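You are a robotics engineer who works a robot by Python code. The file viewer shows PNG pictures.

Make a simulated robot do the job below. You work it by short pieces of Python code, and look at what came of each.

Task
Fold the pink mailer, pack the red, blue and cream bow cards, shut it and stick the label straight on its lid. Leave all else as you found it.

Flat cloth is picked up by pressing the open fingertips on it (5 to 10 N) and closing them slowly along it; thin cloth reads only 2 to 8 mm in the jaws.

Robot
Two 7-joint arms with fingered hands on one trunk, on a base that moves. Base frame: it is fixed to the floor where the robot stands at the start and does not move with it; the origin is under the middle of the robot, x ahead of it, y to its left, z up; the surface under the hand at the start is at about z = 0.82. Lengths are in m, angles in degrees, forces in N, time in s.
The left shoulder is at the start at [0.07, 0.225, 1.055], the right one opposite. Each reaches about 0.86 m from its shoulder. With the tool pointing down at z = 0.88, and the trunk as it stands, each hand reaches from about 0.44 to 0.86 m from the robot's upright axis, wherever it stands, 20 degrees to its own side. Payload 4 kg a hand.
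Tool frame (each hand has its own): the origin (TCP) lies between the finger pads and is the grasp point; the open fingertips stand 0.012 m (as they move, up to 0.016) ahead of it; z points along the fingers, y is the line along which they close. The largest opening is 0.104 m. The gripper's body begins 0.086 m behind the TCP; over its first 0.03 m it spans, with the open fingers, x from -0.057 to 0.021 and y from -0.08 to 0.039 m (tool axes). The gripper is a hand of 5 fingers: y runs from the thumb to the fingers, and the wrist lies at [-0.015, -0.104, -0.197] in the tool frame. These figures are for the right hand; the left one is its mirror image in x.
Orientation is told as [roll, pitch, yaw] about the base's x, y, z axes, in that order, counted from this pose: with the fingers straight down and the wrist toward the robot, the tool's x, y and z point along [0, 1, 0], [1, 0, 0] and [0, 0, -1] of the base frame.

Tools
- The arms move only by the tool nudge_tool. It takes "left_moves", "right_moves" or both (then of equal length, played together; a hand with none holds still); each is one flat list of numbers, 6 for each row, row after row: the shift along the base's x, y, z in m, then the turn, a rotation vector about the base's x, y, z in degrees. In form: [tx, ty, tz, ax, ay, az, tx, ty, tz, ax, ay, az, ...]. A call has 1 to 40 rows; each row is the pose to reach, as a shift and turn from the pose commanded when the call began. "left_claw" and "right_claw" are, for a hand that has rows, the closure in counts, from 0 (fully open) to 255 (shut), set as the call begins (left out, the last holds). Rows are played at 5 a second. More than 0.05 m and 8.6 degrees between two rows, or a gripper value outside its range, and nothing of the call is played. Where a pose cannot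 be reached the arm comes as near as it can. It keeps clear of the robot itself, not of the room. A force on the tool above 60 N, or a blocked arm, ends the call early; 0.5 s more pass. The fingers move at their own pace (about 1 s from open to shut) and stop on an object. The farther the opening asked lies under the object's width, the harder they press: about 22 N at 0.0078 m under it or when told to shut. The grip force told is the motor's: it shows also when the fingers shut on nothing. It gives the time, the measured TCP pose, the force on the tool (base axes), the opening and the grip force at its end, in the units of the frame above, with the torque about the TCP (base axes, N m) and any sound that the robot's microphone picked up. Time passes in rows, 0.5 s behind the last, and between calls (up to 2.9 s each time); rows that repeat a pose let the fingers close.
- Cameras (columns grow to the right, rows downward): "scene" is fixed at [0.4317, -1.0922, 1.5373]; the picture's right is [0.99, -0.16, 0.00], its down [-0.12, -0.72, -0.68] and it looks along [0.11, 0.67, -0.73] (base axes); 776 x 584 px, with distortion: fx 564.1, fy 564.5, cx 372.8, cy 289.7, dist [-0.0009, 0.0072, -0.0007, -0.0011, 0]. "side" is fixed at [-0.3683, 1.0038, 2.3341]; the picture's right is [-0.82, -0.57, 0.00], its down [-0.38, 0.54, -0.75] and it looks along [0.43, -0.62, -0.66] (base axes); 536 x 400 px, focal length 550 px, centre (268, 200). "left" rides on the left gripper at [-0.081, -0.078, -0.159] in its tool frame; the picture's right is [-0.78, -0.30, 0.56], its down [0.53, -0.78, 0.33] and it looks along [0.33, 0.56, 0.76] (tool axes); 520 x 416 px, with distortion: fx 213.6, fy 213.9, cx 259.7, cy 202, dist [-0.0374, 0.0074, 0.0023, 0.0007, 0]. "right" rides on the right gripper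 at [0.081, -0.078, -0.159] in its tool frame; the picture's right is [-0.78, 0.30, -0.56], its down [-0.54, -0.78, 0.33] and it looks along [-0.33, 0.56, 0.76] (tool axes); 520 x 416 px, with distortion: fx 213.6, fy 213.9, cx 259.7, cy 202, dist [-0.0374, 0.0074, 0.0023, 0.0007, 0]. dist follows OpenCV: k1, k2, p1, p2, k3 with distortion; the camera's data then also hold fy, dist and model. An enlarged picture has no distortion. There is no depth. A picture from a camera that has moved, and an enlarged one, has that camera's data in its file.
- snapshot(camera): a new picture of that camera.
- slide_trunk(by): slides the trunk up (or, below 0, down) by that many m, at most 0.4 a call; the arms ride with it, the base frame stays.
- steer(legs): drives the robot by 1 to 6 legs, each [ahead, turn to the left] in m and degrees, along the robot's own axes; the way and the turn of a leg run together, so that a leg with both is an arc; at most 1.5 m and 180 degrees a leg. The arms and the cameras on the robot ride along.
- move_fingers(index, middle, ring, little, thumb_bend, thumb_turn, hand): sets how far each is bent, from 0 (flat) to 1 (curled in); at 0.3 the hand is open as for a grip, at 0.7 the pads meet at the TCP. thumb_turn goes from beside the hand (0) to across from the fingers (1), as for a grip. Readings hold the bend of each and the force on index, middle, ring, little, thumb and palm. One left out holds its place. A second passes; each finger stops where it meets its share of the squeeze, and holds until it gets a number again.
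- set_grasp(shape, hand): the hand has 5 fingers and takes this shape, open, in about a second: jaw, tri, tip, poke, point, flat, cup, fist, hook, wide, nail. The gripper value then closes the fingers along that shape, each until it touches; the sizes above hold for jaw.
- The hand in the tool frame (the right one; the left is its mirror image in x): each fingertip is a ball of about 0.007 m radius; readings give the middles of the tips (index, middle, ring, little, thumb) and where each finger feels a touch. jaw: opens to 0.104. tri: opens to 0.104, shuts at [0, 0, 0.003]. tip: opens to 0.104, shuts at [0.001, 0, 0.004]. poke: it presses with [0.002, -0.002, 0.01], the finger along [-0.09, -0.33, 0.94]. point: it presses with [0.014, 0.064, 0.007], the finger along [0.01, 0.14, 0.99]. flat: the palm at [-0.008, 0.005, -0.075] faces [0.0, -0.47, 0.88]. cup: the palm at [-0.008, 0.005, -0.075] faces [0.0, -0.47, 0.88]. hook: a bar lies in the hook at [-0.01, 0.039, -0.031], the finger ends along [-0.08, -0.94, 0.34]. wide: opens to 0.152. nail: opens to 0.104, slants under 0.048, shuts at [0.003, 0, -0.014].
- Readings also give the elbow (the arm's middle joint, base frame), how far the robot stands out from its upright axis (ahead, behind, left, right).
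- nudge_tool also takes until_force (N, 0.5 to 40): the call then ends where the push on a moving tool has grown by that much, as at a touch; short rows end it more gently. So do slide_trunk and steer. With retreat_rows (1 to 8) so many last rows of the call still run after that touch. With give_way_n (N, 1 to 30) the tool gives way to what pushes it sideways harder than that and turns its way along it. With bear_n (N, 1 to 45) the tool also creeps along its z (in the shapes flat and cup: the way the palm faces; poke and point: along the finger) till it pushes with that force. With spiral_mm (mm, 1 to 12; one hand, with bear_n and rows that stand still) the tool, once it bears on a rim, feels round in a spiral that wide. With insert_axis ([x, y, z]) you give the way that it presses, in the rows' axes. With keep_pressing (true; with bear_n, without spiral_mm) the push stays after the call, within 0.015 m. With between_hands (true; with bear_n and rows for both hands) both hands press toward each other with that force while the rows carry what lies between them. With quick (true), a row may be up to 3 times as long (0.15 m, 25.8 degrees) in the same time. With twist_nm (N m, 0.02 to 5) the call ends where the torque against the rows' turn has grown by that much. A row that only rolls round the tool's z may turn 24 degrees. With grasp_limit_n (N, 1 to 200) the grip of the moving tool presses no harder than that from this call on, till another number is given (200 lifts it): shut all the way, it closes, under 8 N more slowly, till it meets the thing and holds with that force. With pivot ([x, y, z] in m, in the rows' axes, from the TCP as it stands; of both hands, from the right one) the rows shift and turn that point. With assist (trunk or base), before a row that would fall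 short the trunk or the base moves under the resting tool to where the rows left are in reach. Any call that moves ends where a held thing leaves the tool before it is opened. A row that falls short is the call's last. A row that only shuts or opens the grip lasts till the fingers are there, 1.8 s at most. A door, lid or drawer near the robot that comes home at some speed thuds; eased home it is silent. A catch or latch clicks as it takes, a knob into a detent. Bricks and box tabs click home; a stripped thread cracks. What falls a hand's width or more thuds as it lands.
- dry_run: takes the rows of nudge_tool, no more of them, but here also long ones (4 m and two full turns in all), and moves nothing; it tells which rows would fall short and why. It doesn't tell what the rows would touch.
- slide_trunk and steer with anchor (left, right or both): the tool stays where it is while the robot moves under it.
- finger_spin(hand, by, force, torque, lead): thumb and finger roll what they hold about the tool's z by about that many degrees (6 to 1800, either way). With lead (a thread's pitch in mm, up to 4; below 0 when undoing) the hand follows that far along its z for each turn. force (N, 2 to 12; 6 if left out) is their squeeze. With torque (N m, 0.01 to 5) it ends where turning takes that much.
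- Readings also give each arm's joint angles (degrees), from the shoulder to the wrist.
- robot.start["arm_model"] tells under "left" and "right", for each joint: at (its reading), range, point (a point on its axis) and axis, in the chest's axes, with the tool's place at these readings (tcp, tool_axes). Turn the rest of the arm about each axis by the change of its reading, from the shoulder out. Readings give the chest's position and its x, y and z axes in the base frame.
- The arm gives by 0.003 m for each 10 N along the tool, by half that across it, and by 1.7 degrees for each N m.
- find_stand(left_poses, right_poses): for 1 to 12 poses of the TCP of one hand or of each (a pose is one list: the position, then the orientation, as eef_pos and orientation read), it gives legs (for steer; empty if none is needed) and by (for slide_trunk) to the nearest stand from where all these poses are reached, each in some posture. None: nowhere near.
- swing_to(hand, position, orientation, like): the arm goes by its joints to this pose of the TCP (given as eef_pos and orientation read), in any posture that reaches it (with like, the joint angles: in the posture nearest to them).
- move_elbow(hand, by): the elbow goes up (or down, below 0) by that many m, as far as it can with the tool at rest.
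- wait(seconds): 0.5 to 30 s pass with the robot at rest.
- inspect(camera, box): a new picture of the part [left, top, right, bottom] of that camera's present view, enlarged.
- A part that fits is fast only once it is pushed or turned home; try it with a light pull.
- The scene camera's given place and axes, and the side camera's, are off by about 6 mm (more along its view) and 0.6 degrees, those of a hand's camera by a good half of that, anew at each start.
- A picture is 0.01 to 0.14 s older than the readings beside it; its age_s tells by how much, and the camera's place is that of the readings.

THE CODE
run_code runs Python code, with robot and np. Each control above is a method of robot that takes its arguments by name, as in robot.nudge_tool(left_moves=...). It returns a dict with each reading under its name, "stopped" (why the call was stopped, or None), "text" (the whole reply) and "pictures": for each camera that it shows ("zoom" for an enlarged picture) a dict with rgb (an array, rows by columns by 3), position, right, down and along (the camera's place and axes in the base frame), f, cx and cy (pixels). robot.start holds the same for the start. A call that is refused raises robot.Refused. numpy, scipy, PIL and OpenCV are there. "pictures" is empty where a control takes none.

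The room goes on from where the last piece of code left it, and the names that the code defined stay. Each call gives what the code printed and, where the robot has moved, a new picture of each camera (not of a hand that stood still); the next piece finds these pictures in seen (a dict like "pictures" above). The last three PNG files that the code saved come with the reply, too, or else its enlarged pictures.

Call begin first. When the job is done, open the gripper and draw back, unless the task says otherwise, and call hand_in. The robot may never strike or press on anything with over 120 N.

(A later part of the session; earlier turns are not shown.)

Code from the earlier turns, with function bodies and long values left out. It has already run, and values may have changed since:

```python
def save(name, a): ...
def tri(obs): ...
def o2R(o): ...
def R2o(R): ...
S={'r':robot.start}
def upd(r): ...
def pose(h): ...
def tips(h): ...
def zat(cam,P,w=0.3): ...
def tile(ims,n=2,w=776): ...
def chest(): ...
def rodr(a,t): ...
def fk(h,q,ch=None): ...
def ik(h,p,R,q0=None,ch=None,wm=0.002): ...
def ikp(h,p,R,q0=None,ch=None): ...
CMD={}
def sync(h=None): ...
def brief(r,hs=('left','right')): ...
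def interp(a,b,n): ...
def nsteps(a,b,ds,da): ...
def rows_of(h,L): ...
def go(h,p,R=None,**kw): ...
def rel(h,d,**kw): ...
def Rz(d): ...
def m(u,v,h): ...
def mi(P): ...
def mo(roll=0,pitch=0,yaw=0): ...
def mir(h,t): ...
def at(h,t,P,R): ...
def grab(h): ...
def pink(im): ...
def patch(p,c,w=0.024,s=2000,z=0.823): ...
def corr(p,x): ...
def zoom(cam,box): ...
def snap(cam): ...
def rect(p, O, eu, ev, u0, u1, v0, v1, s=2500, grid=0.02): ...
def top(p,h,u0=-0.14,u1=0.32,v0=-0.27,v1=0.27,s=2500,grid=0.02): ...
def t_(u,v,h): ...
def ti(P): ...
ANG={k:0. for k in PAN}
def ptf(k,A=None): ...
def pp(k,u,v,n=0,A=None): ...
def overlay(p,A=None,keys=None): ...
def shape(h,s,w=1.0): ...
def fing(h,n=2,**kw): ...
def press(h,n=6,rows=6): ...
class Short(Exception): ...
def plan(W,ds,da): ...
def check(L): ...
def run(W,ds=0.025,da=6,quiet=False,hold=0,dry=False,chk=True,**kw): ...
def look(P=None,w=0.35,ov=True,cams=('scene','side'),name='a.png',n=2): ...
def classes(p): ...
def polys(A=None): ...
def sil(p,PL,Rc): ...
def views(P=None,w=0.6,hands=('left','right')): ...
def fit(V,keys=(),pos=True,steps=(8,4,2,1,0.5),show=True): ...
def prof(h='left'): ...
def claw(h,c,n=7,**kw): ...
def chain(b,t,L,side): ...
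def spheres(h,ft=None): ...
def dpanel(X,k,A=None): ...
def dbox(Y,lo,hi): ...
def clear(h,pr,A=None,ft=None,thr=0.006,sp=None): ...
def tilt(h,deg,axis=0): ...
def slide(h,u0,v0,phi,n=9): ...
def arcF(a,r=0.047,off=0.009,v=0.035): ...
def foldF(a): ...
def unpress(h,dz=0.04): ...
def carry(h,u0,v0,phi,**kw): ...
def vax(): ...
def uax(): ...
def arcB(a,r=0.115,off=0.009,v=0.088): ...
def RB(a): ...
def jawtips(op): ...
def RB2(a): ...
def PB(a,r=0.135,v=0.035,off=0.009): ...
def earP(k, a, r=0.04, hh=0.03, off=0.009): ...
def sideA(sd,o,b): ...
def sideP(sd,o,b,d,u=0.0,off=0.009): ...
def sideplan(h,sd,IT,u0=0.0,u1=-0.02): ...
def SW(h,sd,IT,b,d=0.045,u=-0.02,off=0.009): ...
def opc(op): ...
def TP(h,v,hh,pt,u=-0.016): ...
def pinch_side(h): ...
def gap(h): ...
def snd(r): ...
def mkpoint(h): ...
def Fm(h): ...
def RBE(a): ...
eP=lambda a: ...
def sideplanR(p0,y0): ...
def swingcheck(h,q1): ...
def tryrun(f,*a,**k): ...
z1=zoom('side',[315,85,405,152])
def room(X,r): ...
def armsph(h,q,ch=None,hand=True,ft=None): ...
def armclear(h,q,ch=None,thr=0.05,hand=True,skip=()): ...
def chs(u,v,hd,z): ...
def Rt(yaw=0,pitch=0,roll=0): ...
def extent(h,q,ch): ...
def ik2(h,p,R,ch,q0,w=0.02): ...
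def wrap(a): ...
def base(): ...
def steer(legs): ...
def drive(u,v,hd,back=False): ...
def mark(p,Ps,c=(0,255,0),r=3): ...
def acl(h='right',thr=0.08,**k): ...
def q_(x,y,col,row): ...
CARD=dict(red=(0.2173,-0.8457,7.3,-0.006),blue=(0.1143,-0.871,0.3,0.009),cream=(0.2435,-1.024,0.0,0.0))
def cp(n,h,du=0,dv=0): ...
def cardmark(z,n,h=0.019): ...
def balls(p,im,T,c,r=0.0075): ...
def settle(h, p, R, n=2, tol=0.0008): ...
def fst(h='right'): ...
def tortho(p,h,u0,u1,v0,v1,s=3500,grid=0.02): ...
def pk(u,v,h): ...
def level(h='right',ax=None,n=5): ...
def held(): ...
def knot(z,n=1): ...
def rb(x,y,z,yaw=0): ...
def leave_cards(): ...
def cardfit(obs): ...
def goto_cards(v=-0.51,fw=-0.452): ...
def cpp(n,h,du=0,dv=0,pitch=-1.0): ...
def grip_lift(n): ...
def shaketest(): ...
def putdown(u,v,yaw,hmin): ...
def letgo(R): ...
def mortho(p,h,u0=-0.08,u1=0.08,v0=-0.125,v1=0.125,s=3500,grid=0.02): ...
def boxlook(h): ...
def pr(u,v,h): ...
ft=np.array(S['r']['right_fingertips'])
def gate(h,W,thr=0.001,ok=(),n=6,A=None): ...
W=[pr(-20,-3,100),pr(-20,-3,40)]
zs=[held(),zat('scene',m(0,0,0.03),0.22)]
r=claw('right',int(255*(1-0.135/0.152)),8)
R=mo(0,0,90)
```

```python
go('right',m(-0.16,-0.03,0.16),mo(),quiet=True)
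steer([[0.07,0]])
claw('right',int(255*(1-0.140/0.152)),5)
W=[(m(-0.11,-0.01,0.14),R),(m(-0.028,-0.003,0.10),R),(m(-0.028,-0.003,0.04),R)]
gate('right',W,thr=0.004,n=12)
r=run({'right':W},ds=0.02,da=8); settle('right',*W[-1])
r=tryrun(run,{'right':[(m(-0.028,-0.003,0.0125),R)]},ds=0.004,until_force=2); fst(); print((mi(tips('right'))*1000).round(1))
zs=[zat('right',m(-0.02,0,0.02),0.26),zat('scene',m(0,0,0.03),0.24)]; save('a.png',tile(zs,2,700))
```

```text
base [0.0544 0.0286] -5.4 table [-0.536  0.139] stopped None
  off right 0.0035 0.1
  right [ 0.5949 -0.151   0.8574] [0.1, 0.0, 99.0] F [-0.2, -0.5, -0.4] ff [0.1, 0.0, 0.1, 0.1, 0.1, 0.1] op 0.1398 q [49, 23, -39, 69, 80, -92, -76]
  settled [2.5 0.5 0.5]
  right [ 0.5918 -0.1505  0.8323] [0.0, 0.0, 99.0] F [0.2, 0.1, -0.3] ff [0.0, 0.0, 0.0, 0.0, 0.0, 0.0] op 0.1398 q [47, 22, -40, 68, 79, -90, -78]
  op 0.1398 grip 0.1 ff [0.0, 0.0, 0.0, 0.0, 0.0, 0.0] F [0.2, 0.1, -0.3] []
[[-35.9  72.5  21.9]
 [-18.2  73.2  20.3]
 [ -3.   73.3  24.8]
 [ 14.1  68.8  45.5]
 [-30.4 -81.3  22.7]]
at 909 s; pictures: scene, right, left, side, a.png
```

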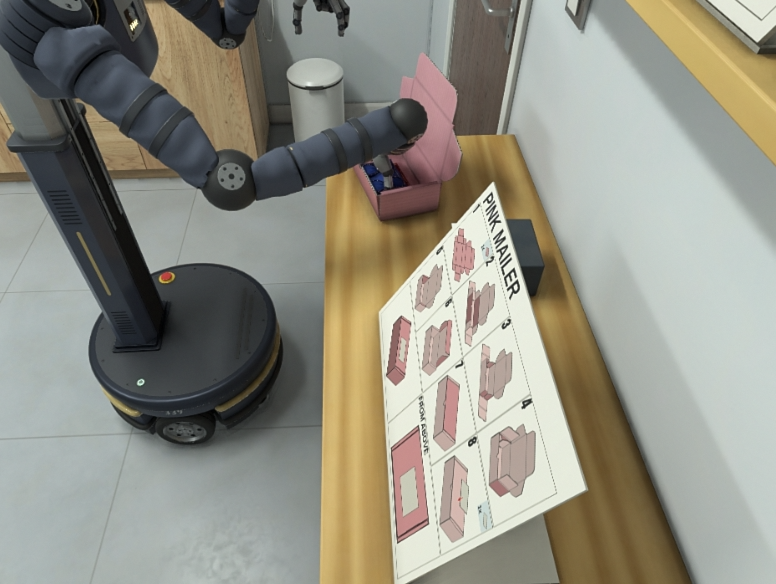

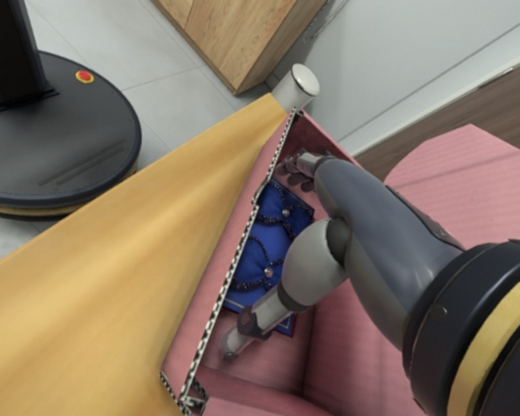

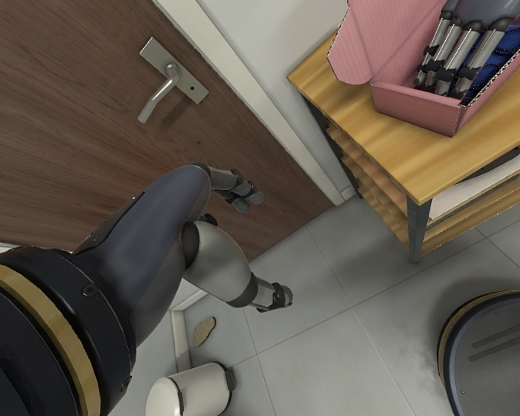

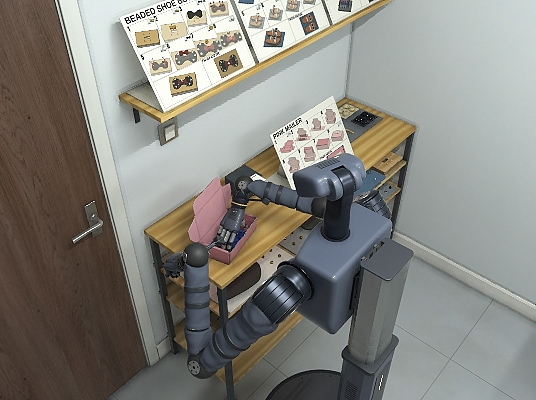

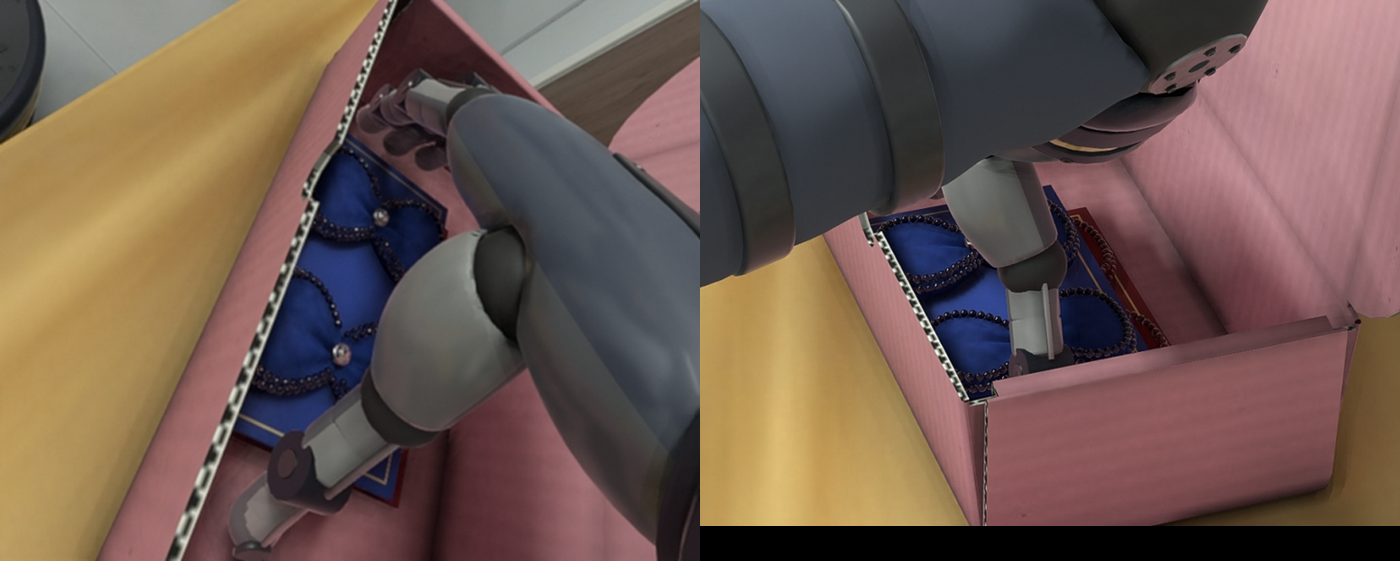

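```python
r=claw('right',int(255*(1-0.115/0.152)),9,grasp_limit_n=3); fst(); print((mi(tips('right'))*1000).round(1)); sync()
if max(r['right_finger forces'])>0.8:
    r=tryrun(rel,'right',uax()*0.019+[0,0,0.001],ds=0.003,until_force=4); fst()
r=claw('right',int(255*(1-0.140/0.152)),8); fst(); sync()
p=CMD['right'][0]
tryrun(run,{'right':[(p+[0,0,0.03],R),(m(-0.02,-0.003,0.10),R),(m(-0.11,-0.01,0.14),R)]},ds=0.015)
claw('right',150,4); sync()
tryrun(run,{'right':[(m(-0.12,-0.05,0.14),mo()),(m(-0.04,-0.07,0.12),mo())]},da=8)
zs=boxlook(0.018)
```

```text
op 0.1215 grip 2.9 ff [2.4, 1.1, 0.4, 0.0, 4.0, 0.1] F [-0.3, -0.4, -0.1] ['right_touch: [[0.0067, 0.0605, -0.0041], [-0.0109, 0.061, -0.0015], [-0.0275, 0.0606, -0.0032], -, [0.0002, -0.0643, -0.0051]]']
[[-35.5  62.7  13.9]
 [-20.   61.1  12.9]
 [ -3.1  62.1  16.6]
 [ 13.3  53.1  31.2]
 [-29.5 -75.2  16.7]]
  right [ 0.6105 -0.1468  0.8332] [0.1, 0.0, 99.0] F [1.1, -1.0, -0.1] ff [2.3, 1.3, 0.3, 0.0, 3.7, 0.1] op 0.1214 q [50, 20, -40, 61, 78, -90, -80]
  op 0.1214 grip 2.8 ff [2.3, 1.3, 0.3, 0.0, 3.7, 0.1] F [1.1, -1.0, -0.1] ['right_touch: [[0.0074, 0.0606, -0.0038], [-0.011, 0.0607, -0.0017], [-0.0275, 0.061, -0.0036], -, [-0.0004, -0.0639, -0.0061]]']
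  op 0.1406 grip 0.0 ff [0.0, 0.0, 0.1, 0.0, 0.1, 0.0] F [0.0, 0.0, 0.4] []
  right [ 0.5135 -0.1696  0.9608] [-0.1, 0.0, 99.0] F [-0.8, -0.7, -0.7] ff [0.1, 0.0, 0.1, 0.0, 0.0, 0.0] op 0.1406 q [46, 34, -33, 98, 89, -100, -57]
  off right 0.0034 0.4
  right [ 0.5935 -0.2153  0.9378] [0.3, 0.0, 8.8] F [0.3, -0.5, 0.1] ff [0.1, 0.1, 0.0, 0.0, 0.0, 0.0] op 0.0658 q [36, 35, -30, 110, 37, -86, 24]
at 925 s; pictures: scene, right, side, a.png
```

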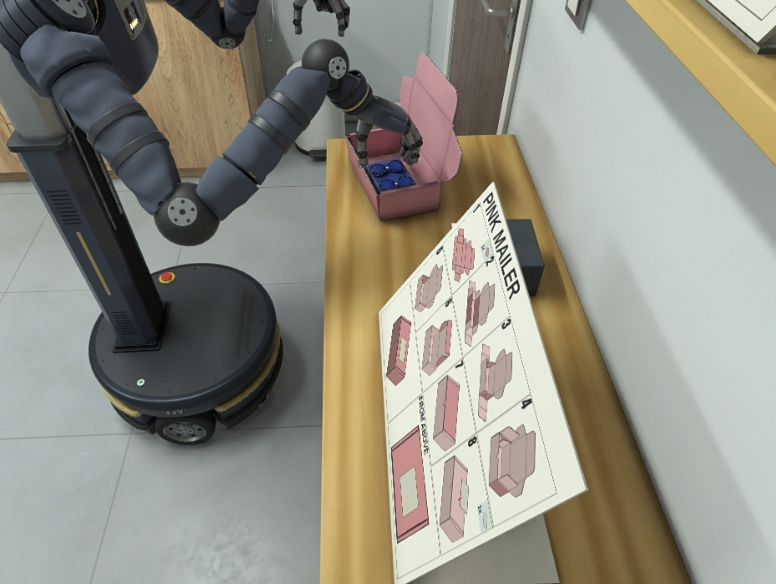

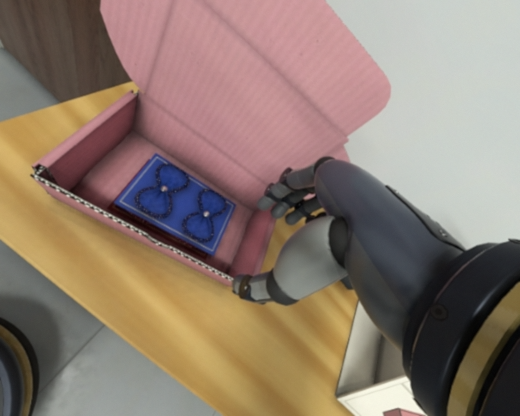

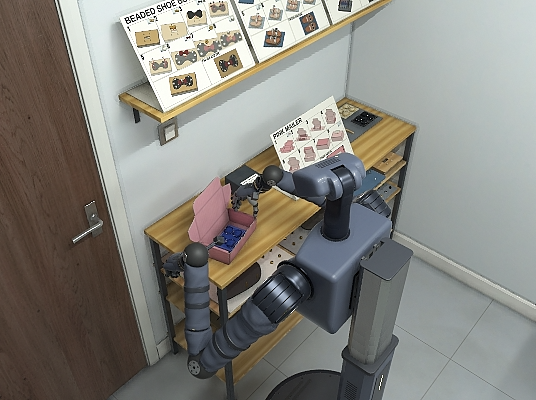

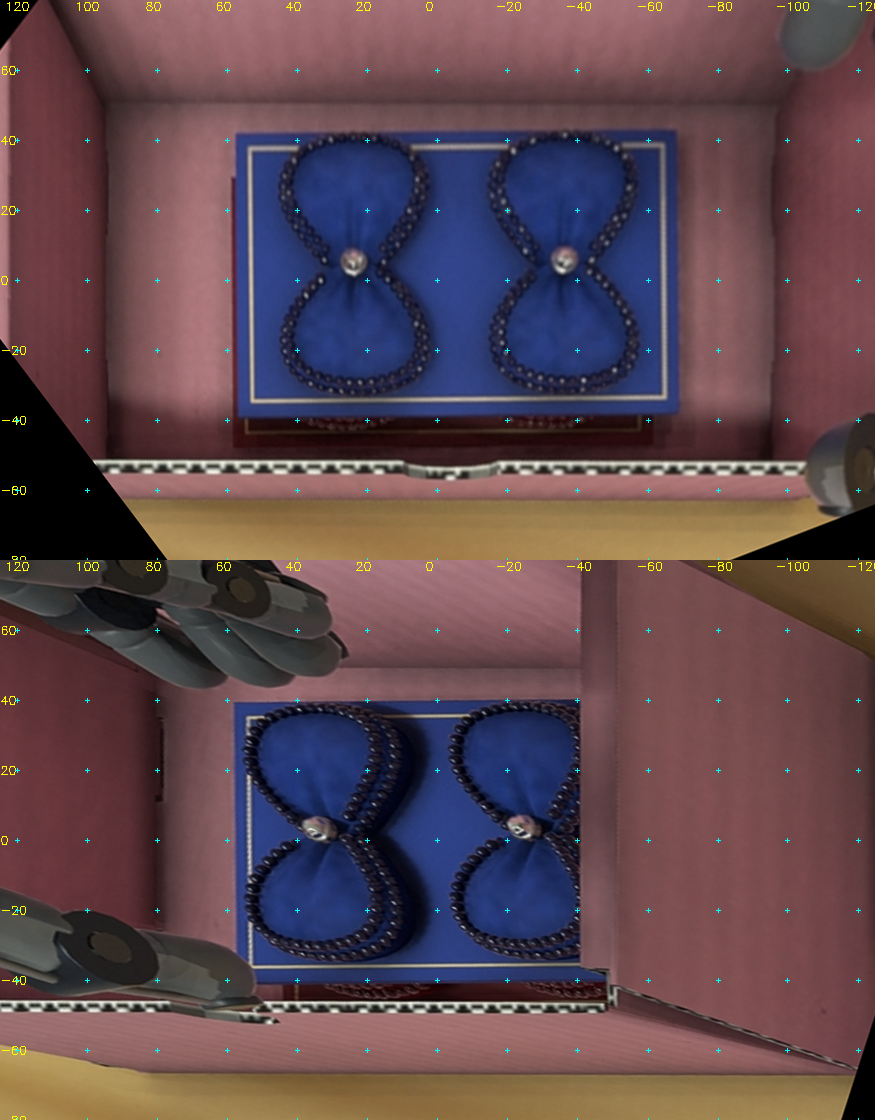

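```python
go('right',m(-0.14,-0.07,0.16),mo(),quiet=True)
shape('right','tri',0.5)
steer([[-0.07,0]])
run({'right':[rb(0.45,-0.26,0.99,0)]},quiet=True)
upd(robot.move_elbow(hand='right',by=-0.3)); sync(); print(S['r']['stands out'],S['r']['chest position'])
drive(-0.60,-0.51,-6.3-10)
run({'left':[rb(0.40,0.36,1.03,20)],'right':[rb(0.47,-0.28,0.99,5)]},quiet=True)
b,h=base(); steer([[(-0.44-ti(np.r_[b,0])[0]),0]])
for h in ('left','right'): acl(h,0.12)
b,h=base(); steer([[0,-6.3-h]])
for h in ('left','right'): acl(h,0.12)
ikp('right',*cp('cream',0.02))
```

```text
off right 0.0045 0.6
base [-0.019  0.033] -5.4 table [-0.609  0.135] stopped None
[0.524, 0.27, 0.443, 0.429] [-0.0179, 0.0332, 1.2063]
base [-0.0219  0.033 ] -96.3 table [-0.612  0.135] stopped None
base [-0.0915 -0.6156] -96.5 table [-0.61  -0.517] stopped None
base [-0.0919 -0.6119] -17.9 table [-0.611 -0.514] stopped None
base [ 0.0707 -0.6593] -17.8 table [-0.444 -0.543] stopped None
  clear left {'BOARD': ('ind2', 44)} elbow [-0.227 -0.067  0.233]
  clear right {'SIDE': ('upper', 79)} elbow [-0.346 -1.004  0.146]
base [ 0.0716 -0.664 ] -6.1 table [-0.443 -0.548] stopped None
  clear left {} elbow [-0.333 -0.037  0.233]
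  clear right {'SIDE': ('upper', 108), 'BOARD': ('ind2', 53)} elbow [-0.254 -0.972  0.149]
right q [ 46.  34. -11.  48.  41. -59. -17.] err 0.0000 0.0 margin 46 elbow [ 0.31 -1.1   1.03] wrist [ 0.6  -1.22  1.04]
at 951 s; pictures: scene, right, left, side
```

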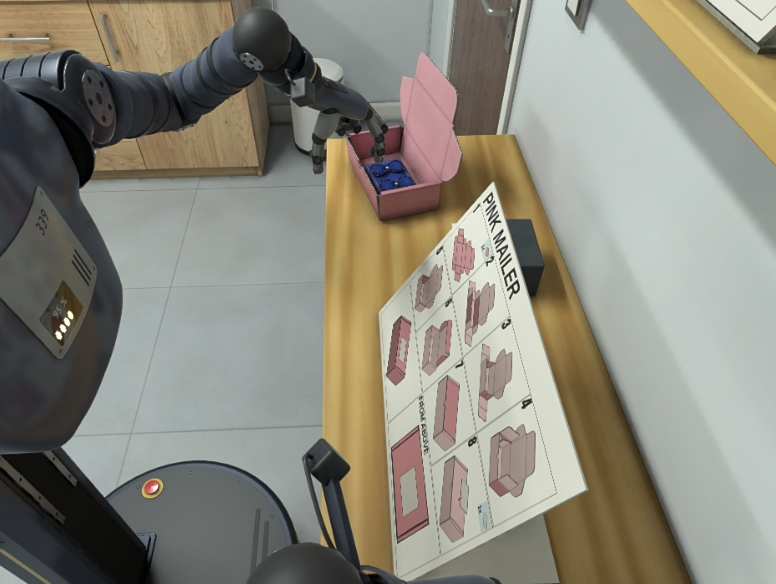

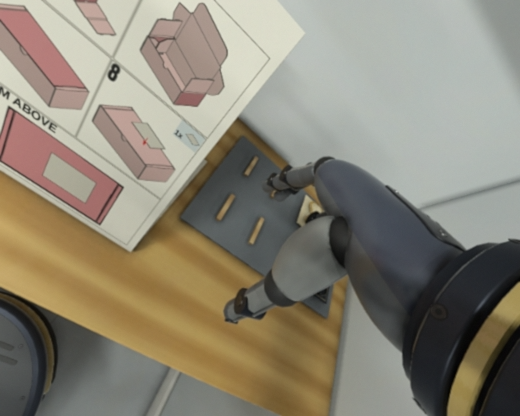

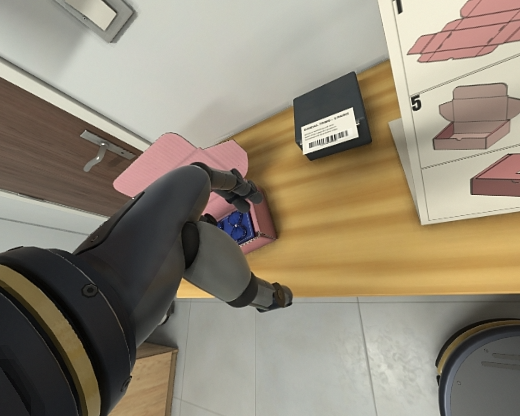

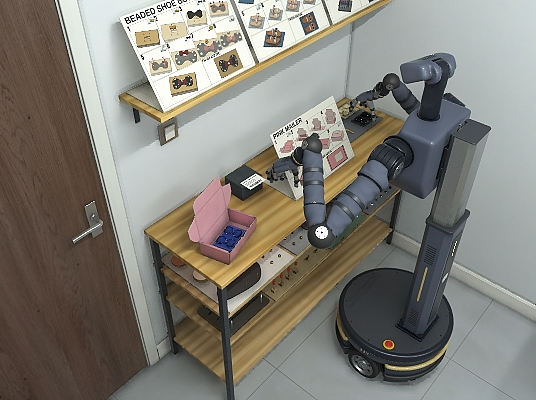

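```python
LB3=zoom('left',[280,65,390,163])
claw('right',opc(0.091),8,grasp_limit_n=5)
run({'right':[(t_(0.04,-0.93,0.13),Rt(0)),(t_(0.15,-1.0,0.09),Rt(0))]}); acl()
run({'right':[(t_(0.235,-1.025,0.07),Rt(0))]}); acl()
z=zat('right',t_(0.23,-1.0,0.02),0.24); zs=zat('side',t_(0.23,-1.03,0.02),0.3)
save('a.png',np.hstack([tortho(x,0.0195,0.14,0.32,-1.13,-0.92) for x in (z,z1)]))
```

```text
off right 0.0033 0.4
  right [ 0.6129 -1.1762  0.9101] [-0.1, 0.3, -6.0] F [-0.4, 0.2, 0.5] ff [0.1, 0.1, 0.1, 0.0, 0.0, 0.0] op 0.0903 q [27, 41, 0, 87, 41, -78, -2]
  clear right {} elbow [-0.238 -0.989  0.172]
  right [ 0.6922 -1.2124  0.8919] [0.0, -0.1, -6.5] F [-0.8, 0.7, -0.5] ff [0.0, 0.0, 0.0, 0.1, 0.0, 0.0] op 0.0903 q [44, 35, -7, 59, 39, -68, -13]
  clear right {'TABLE': ('thumb2', 61), 'BACK': ('mid0', 41), 'SIDE': ('fore', 57)} elbow [-0.166 -0.96   0.204]
at 959 s; pictures: scene, right, side, a.png
```

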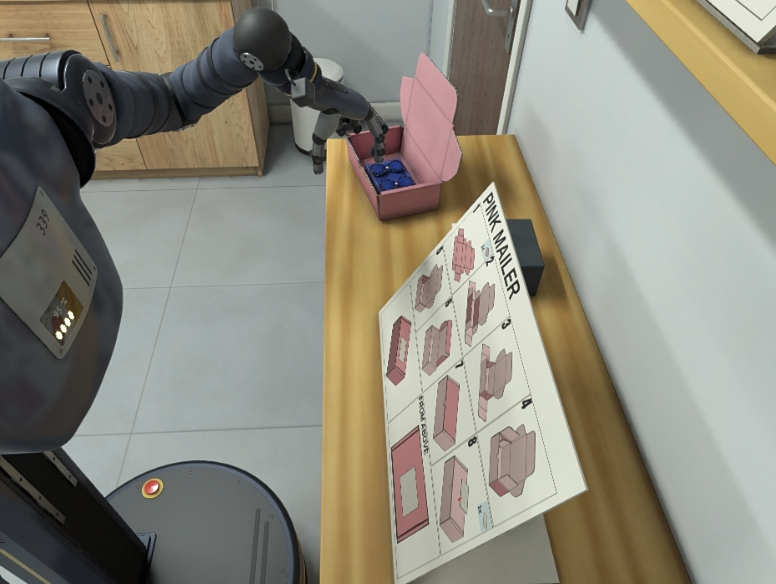

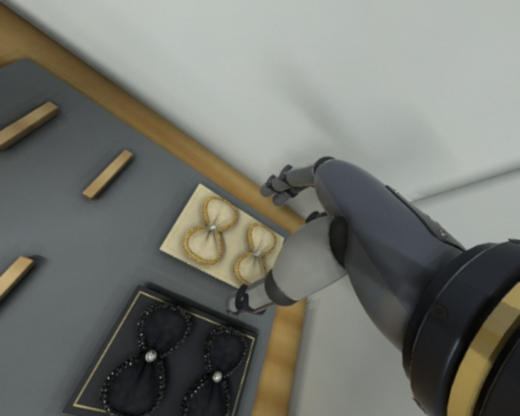

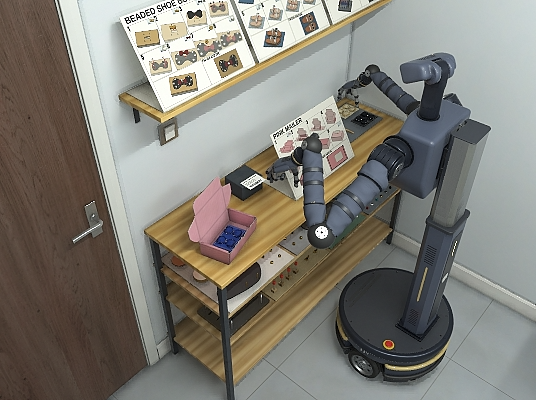

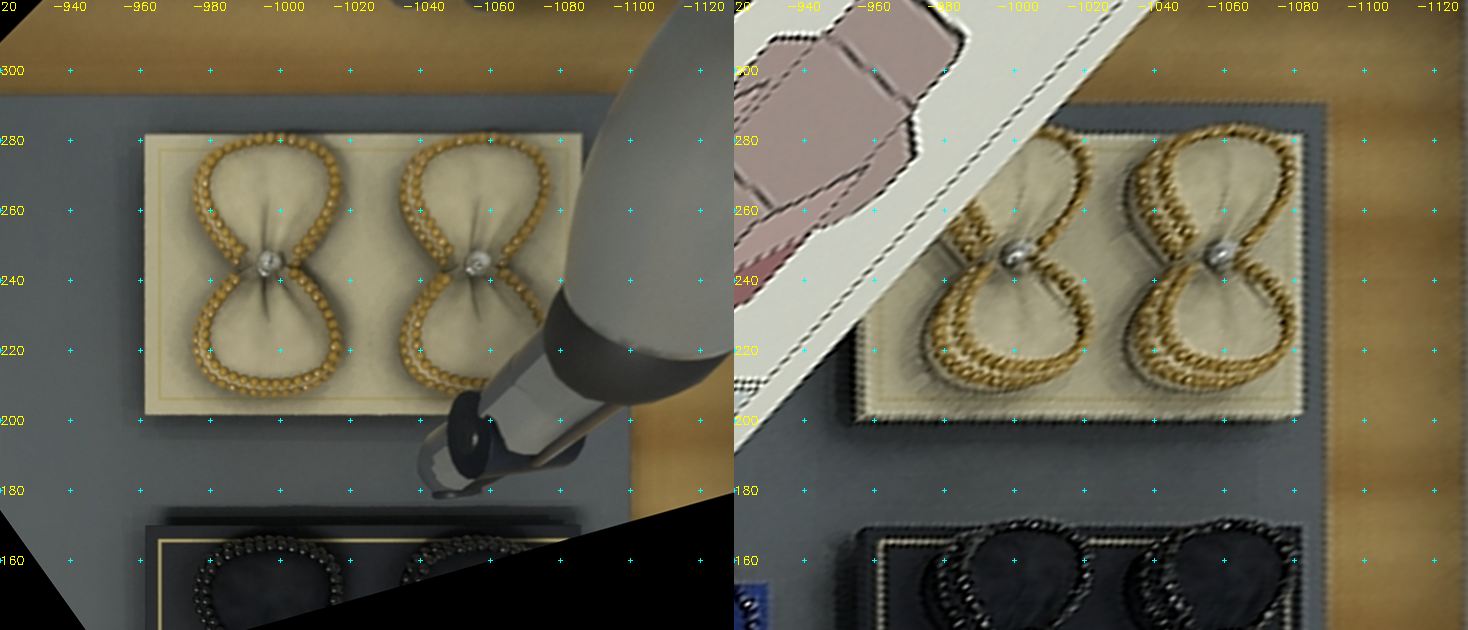

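```python
CARD['cream']=(0.242,-1.0235,0.0,0.008)
claw('right',opc(0.0885),6)
run({'right':[cpp('cream',0.036,0.0,pitch=-0.8)]},quiet=True,ds=0.015); acl()
settle('right',*cpp('cream',0.036,0.0,pitch=-0.8))
z=zat('right',cp('cream',0.02)[0],0.19); im1=cardmark(z,'cream')
r=tryrun(rel,'right',[0,0,-0.022],ds=0.003,until_force=1.5); fst()
r=upd(robot.nudge_tool(right_moves=[0.]*6*5,bear_n=2.5)); fst(); print((ti(tips('right'))*1000).round(1),(ti(pose('right')[0])*1000).round(1),r['right_orientation'])
z=zat('right',cp('cream',0.02)[0],0.19); save('a.png',tile([im1,z['rgb']],2,780))
```

```text
clear right {'TABLE': ('thumb2', 24), 'BACK': ('mid0', 35), 'SIDE': ('fore', 64)} elbow [-0.165 -0.951  0.199]
  settled [-1.4 -1.   2.1]
STOPPED: stopped in row 8 (right hand): the force on the tool changed by as much as was asked; the commanded pose now lies on the row's line, as far along as the tool got
  right [ 0.7001 -1.2047  0.8392] [0.0, -1.1, -6.6] F [0.5, 0.3, 0.7] ff [0.0, 0.2, 0.0, 0.1, 0.4, 0.0] op 0.0868 q [43, 32, -7, 53, 38, -60, -16]
  op 0.0868 grip 0.1 ff [0.0, 0.2, 0.0, 0.1, 0.4, 0.0] F [0.5, 0.3, 0.7] ['right_touch: [-, [-0.0126, 0.0525, 0.0122], -, -, [-0.0008, -0.0529, 0.0102]]']
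  op 0.088 grip 0.1 ff [0.0, 0.7, 0.0, 0.0, 1.7, 0.1] F [0.6, 0.4, 2.3] ['right_touch: [-, [-0.0126, 0.053, 0.0122], -, -, [0.001, -0.055, 0.0106]]']
[[  292.1 -1007.3    16.4]
 [  291.9 -1024.5    16.4]
 [  231.7 -1041.8    74.6]
 [  230.3 -1053.4    81.4]
 [  188.5 -1015.7    15.5]] [  240.2 -1016.2    19.4] [0.0, -1.1, -6.6]
at 967 s; pictures: scene, right, side, a.png
```

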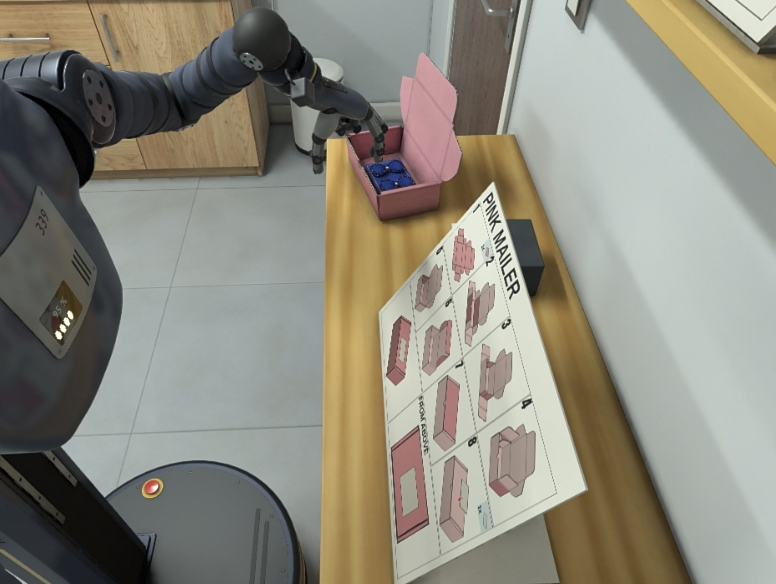

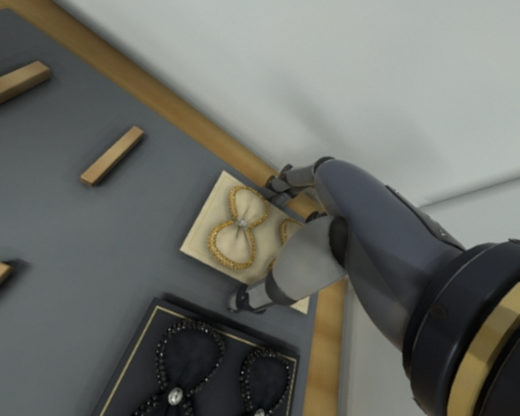

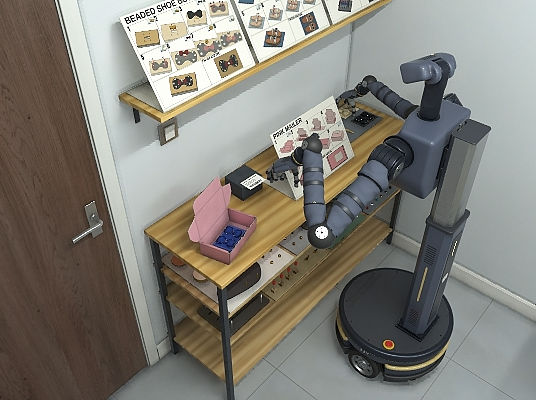

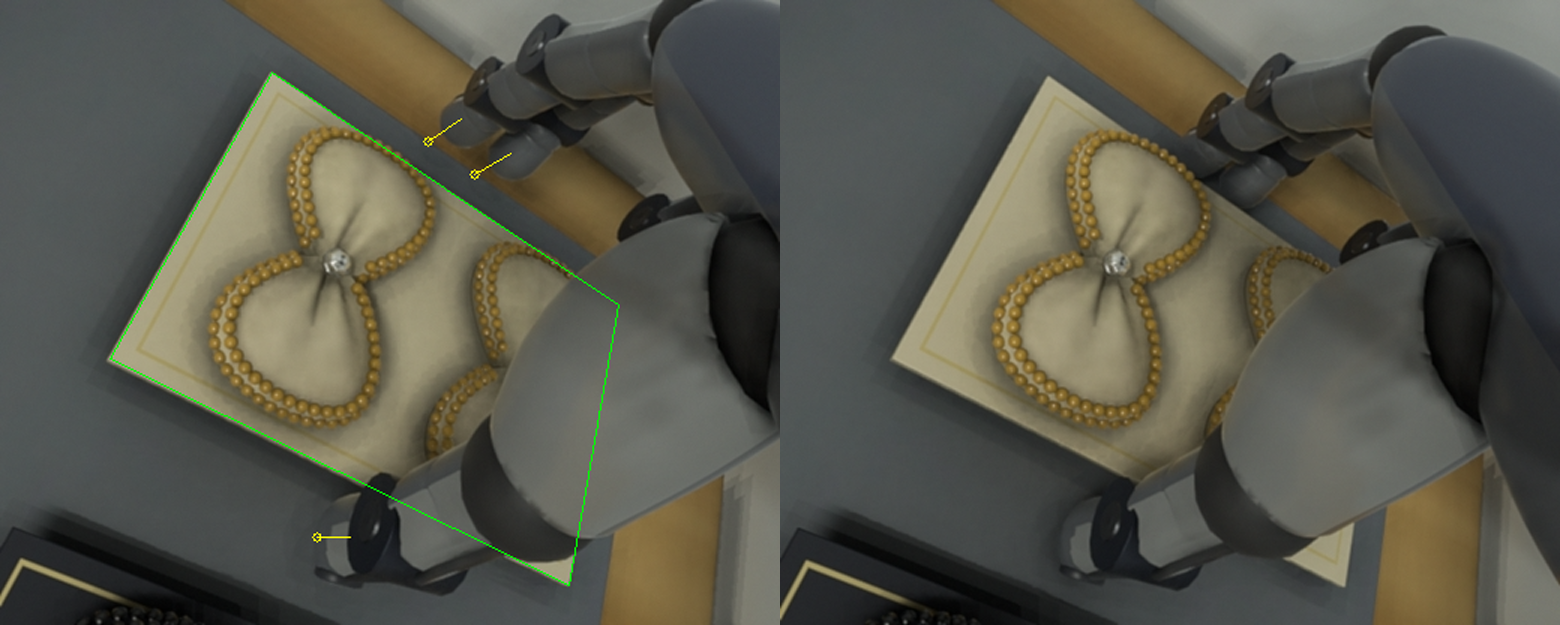

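```python
p,R=pose('right'); piv=tips('right')[4]-p; a=R[:,0]*0.3
upd(robot.nudge_tool(right_moves=[0,0,0,*map(float,a)]*3,pivot=[float(x) for x in piv])); fst(); print(S['r']['right_orientation'])
grip_lift('cream')
```

```text
op 0.0879 grip 0.1 ff [0.0, 2.0, 0.0, 0.1, 0.4, 0.1] F [-0.4, 0.7, 2.0] ['right_touch: [-, [-0.0108, 0.0523, 0.0127], -, -, [-0.0003, -0.0525, 0.0094]]']
[0.0, -0.6, -6.4]
  op 0.0765 grip 5.2 ff [3.2, 3.2, 0.0, 0.1, 6.3, 0.0] F [1.1, 0.1, 3.7] ['right_touch: [[0.0081, 0.0395, 0.003], [-0.0109, 0.0426, 0.0083], -, -, [0.0006, -0.0436, 0.0047]]']
None
  off right 0.0033 0.1
  op 0.0764 grip 4.9 ff [2.9, 2.1, 0.0, 0.0, 4.9, 0.1] F [-0.9, 0.3, -1.0] ['right_touch: [[0.0081, 0.0389, 0.0035], [-0.009, 0.0402, 0.0032], -, -, [0.0002, -0.0408, 0.0019]]']
[  241.  -1017.9    19.7]
  op 0.0764 grip 4.5 ff [2.9, 2.0, 0.0, 0.0, 5.0, 0.0] F [-0.3, 0.2, -0.1] ['right_touch: [[0.0085, 0.0396, 0.0033], [-0.0088, 0.04, 0.0042], -, -, [-0.0002, -0.041, 0.0024]]']
[  241.  -1017.2    23.4]
  off right 0.0032 0.2
  op 0.0764 grip 4.6 ff [3.0, 1.9, 0.0, 0.0, 5.0, 0.0] F [-0.4, 0.0, -0.3] ['right_touch: [[0.0078, 0.039, 0.0036], [-0.0085, 0.0389, 0.0042], -, -, [-0.0004, -0.0414, 0.0023]]']
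[  241.4 -1018.     25.9]
at 972 s; pictures: scene, right, side, a.png
```

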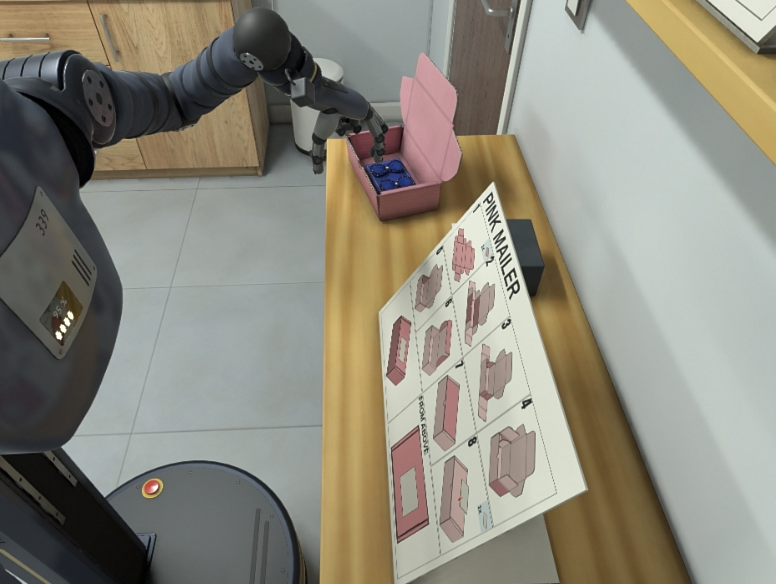

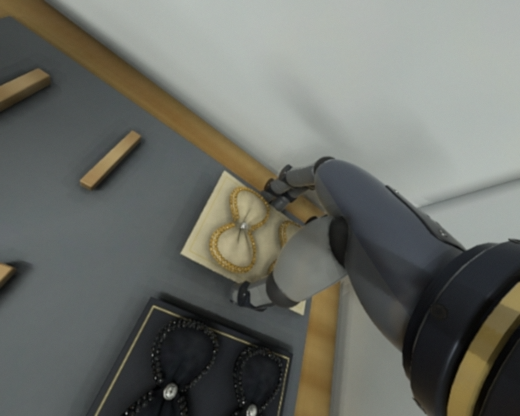

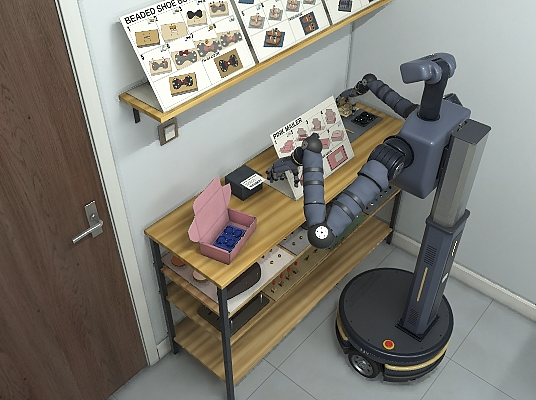

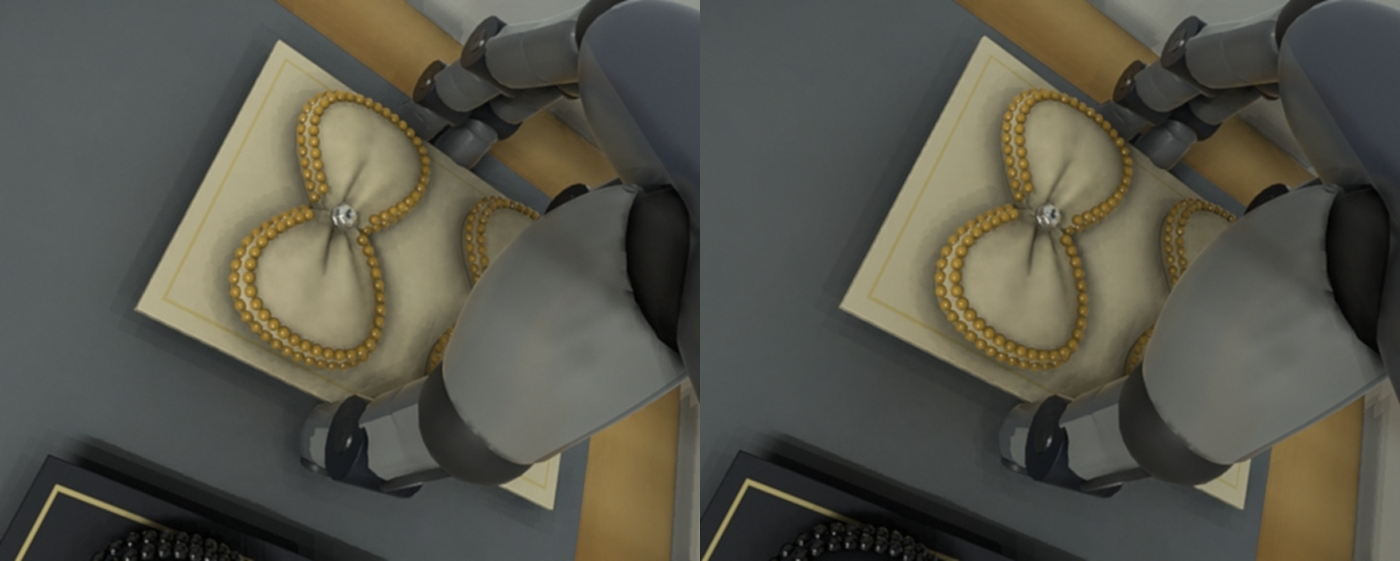

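```python
sync(); run({'right':[(CMD['right'][0]+[0,0,0.012],None),(t_(0.24,-0.88,0.04),Rt(0))]},ds=0.015,quiet=True); fst()
Hs=[held()]
for k in range(2):
    run({'right':[(t_(0.24,-0.87,0.036),Rt(0)),(t_(0.24,-0.93,0.05),Rt(0))]*3+[(t_(0.24,-0.87,0.036),Rt(0))]},ds=0.02,quiet=True); fst(); Hs.append(held())
print(S['r']['right_fingertips']); save('a.png',tile(Hs,3,520))
```

```text
op 0.0745 grip 5.3 ff [3.2, 2.3, 0.1, 0.1, 5.4, 0.0] F [-0.6, 0.4, -0.4] ['right_touch: [[0.0082, 0.0383, 0.0017], [-0.0092, 0.0387, 0.0042], -, -, [0.0002, -0.0412, 0.0016]]']
  op 0.0745 grip 5.0 ff [3.1, 2.2, 0.1, 0.0, 5.3, 0.0] F [-0.7, 0.4, -0.5] ['right_touch: [[0.0076, 0.0385, 0.0022], [-0.0097, 0.0397, 0.0041], -, -, [0.0004, -0.0407, 0.002]]']
  op 0.0745 grip 4.6 ff [3.2, 2.2, 0.1, 0.0, 5.5, 0.0] F [-0.2, 0.3, -1.9] ['right_touch: [[0.0085, 0.0389, 0.0016], [-0.009, 0.0401, 0.0044], -, -, [-0.0001, -0.0417, 0.0024]]']
[[0.0086, 0.0436, 0.0035], [-0.0088, 0.0453, 0.0038], [-0.0247, -0.005, -0.0646], [-0.0367, -0.0058, -0.0695], [-0.0002, -0.0464, 0.0022]]
at 986 s; pictures: scene, right, side, a.png
```

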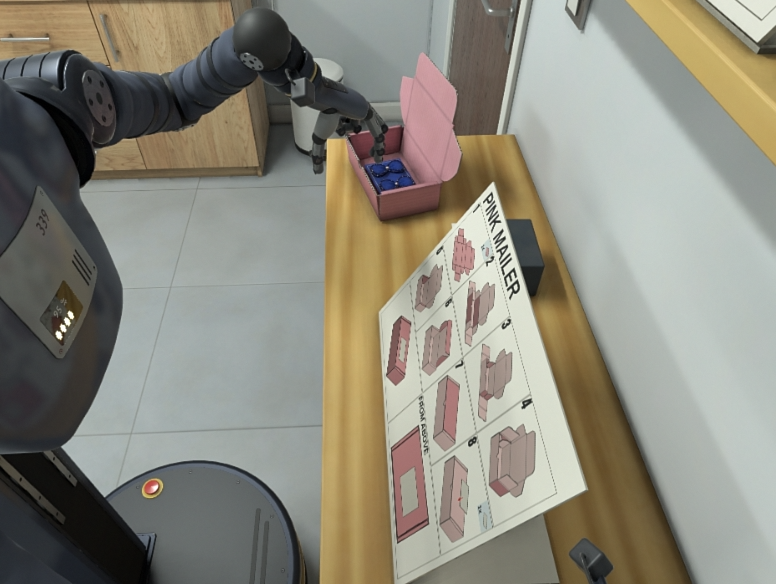

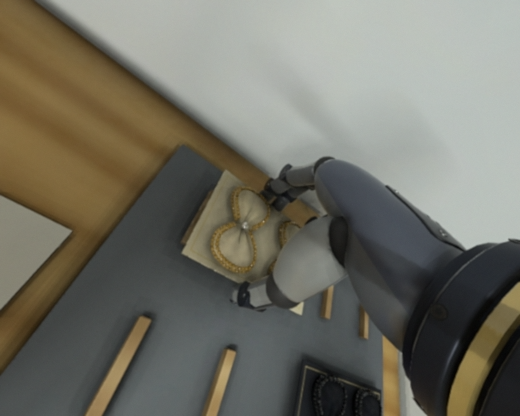

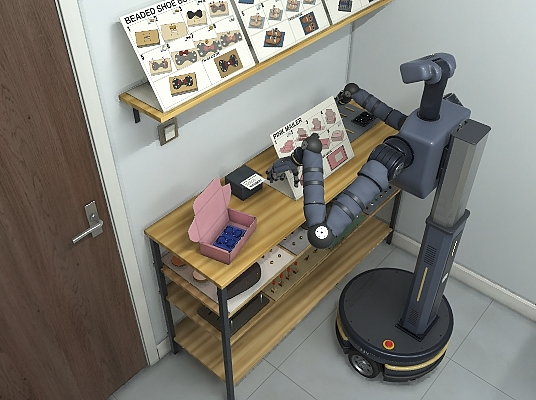

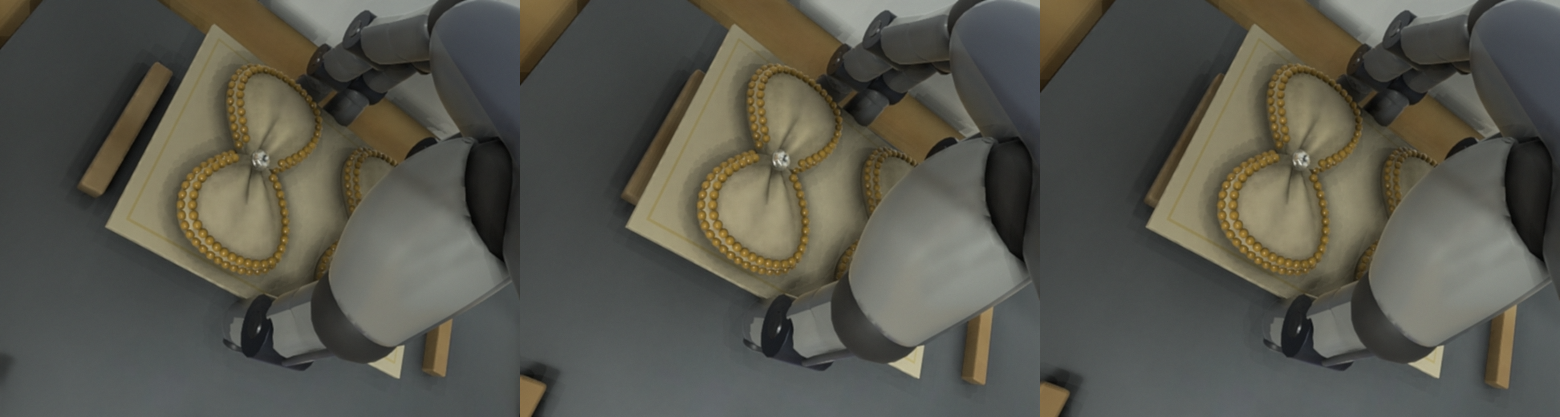

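```python
run({'right':[(t_(0.22,-0.89,0.07),Rt(0)),(t_(0.10,-0.90,0.10),Rt(0))]},ds=0.02,quiet=True); acl(thr=0.12)
MAT=zoom('right',[0,0,520,416])
run({'right':[(t_(0.02,-0.88,0.15),Rt(0))]},ds=0.02,quiet=True); acl(thr=0.12); fst()
steer([[-0.16,0]])
run({'right':[rb(0.46,-0.24,0.99,3)],'left':[rb(0.45,0.22,1.0,-5)]},ds=0.02,quiet=True); acl(thr=0.12)
upd(robot.move_elbow(hand='left',by=-0.3)); sync(); fst(); print(S['r']['stands out'])
drive(-0.58,0.13,-6.3); fst()
W=[(m(-0.07,-0.02,0.15),mo()),(m(-0.012,0.0,0.12),mo())]; gate('right',W)
run({'right':W},ds=0.02); fst()
Hz=held(); V_=views(m(0,0,0.07),0.30,hands=())
save('a.png',tile([overlay(p) for p in V_],2,776)); save('b.png',tile([Hz],1,1040))
```

```text
clear right {'TABLE': ('mid2', 90), 'SIDE': ('upper', 113), 'BOARD': ('cam', 110)} elbow [-0.269 -0.969  0.138]
  off right 0.0038 0.3
  clear right {'SIDE': ('upper', 97), 'BOARD': ('ind1', 111)} elbow [-0.297 -0.984  0.14 ]
  op 0.0744 grip 4.7 ff [3.1, 2.2, 0.0, 0.0, 5.2, 0.0] F [0.5, 0.5, -0.6] ['right_touch: [[0.0081, 0.0388, 0.0024], [-0.0087, 0.0402, 0.004], -, -, [-0.0003, -0.0408, 0.0017]]']
base [-0.0896 -0.6486] -6.1 table [-0.604 -0.55 ] stopped None
  off left 0.0038 0.1
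  clear right {'SIDE': ('upper', 95)} elbow [-0.405 -0.983  0.168]
  op 0.0744 grip 5.1 ff [3.1, 2.2, 0.0, 0.0, 5.4, 0.1] F [0.3, 0.0, -0.3] ['right_touch: [[0.0078, 0.0391, 0.0016], [-0.0093, 0.04, 0.0043], -, -, [-0.0001, -0.0412, 0.0022]]']
[0.529, 0.27, 0.448, 0.513]
base [-0.0889 -0.6511] 82.1 table [-0.603 -0.552] stopped None
base [0.0077 0.0241] 82.2 table [-0.582  0.129] stopped None
base [0.0037 0.0273] -8.1 table [-0.586  0.132] stopped None
  op 0.0738 grip 5.1 ff [2.9, 1.9, 0.0, 0.0, 4.6, 0.0] F [-0.1, -0.6, 0.1] ['right_touch: [[0.0075, 0.04, 0.0016], [-0.0099, 0.0401, 0.0042], -, -, [0.0009, -0.04, 0.0025]]']
  right [ 0.6093 -0.1432  0.9404] [-0.2, 0.2, 9.3] F [-0.7, -0.1, 0.0] ff [2.8, 1.9, 0.1, 0.0, 4.7, 0.0] op 0.0737 q [46, 16, -37, 93, 28, -86, 22]
  op 0.0737 grip 5.6 ff [2.8, 1.9, 0.1, 0.0, 4.7, 0.0] F [-0.7, -0.1, 0.0] ['right_touch: [[0.0078, 0.0399, 0.0014], [-0.0089, 0.0399, 0.003], -, -, [-0.0003, -0.0398, 0.0009]]']
at 1011 s; pictures: scene, right, left, side, a.png, b.png
```

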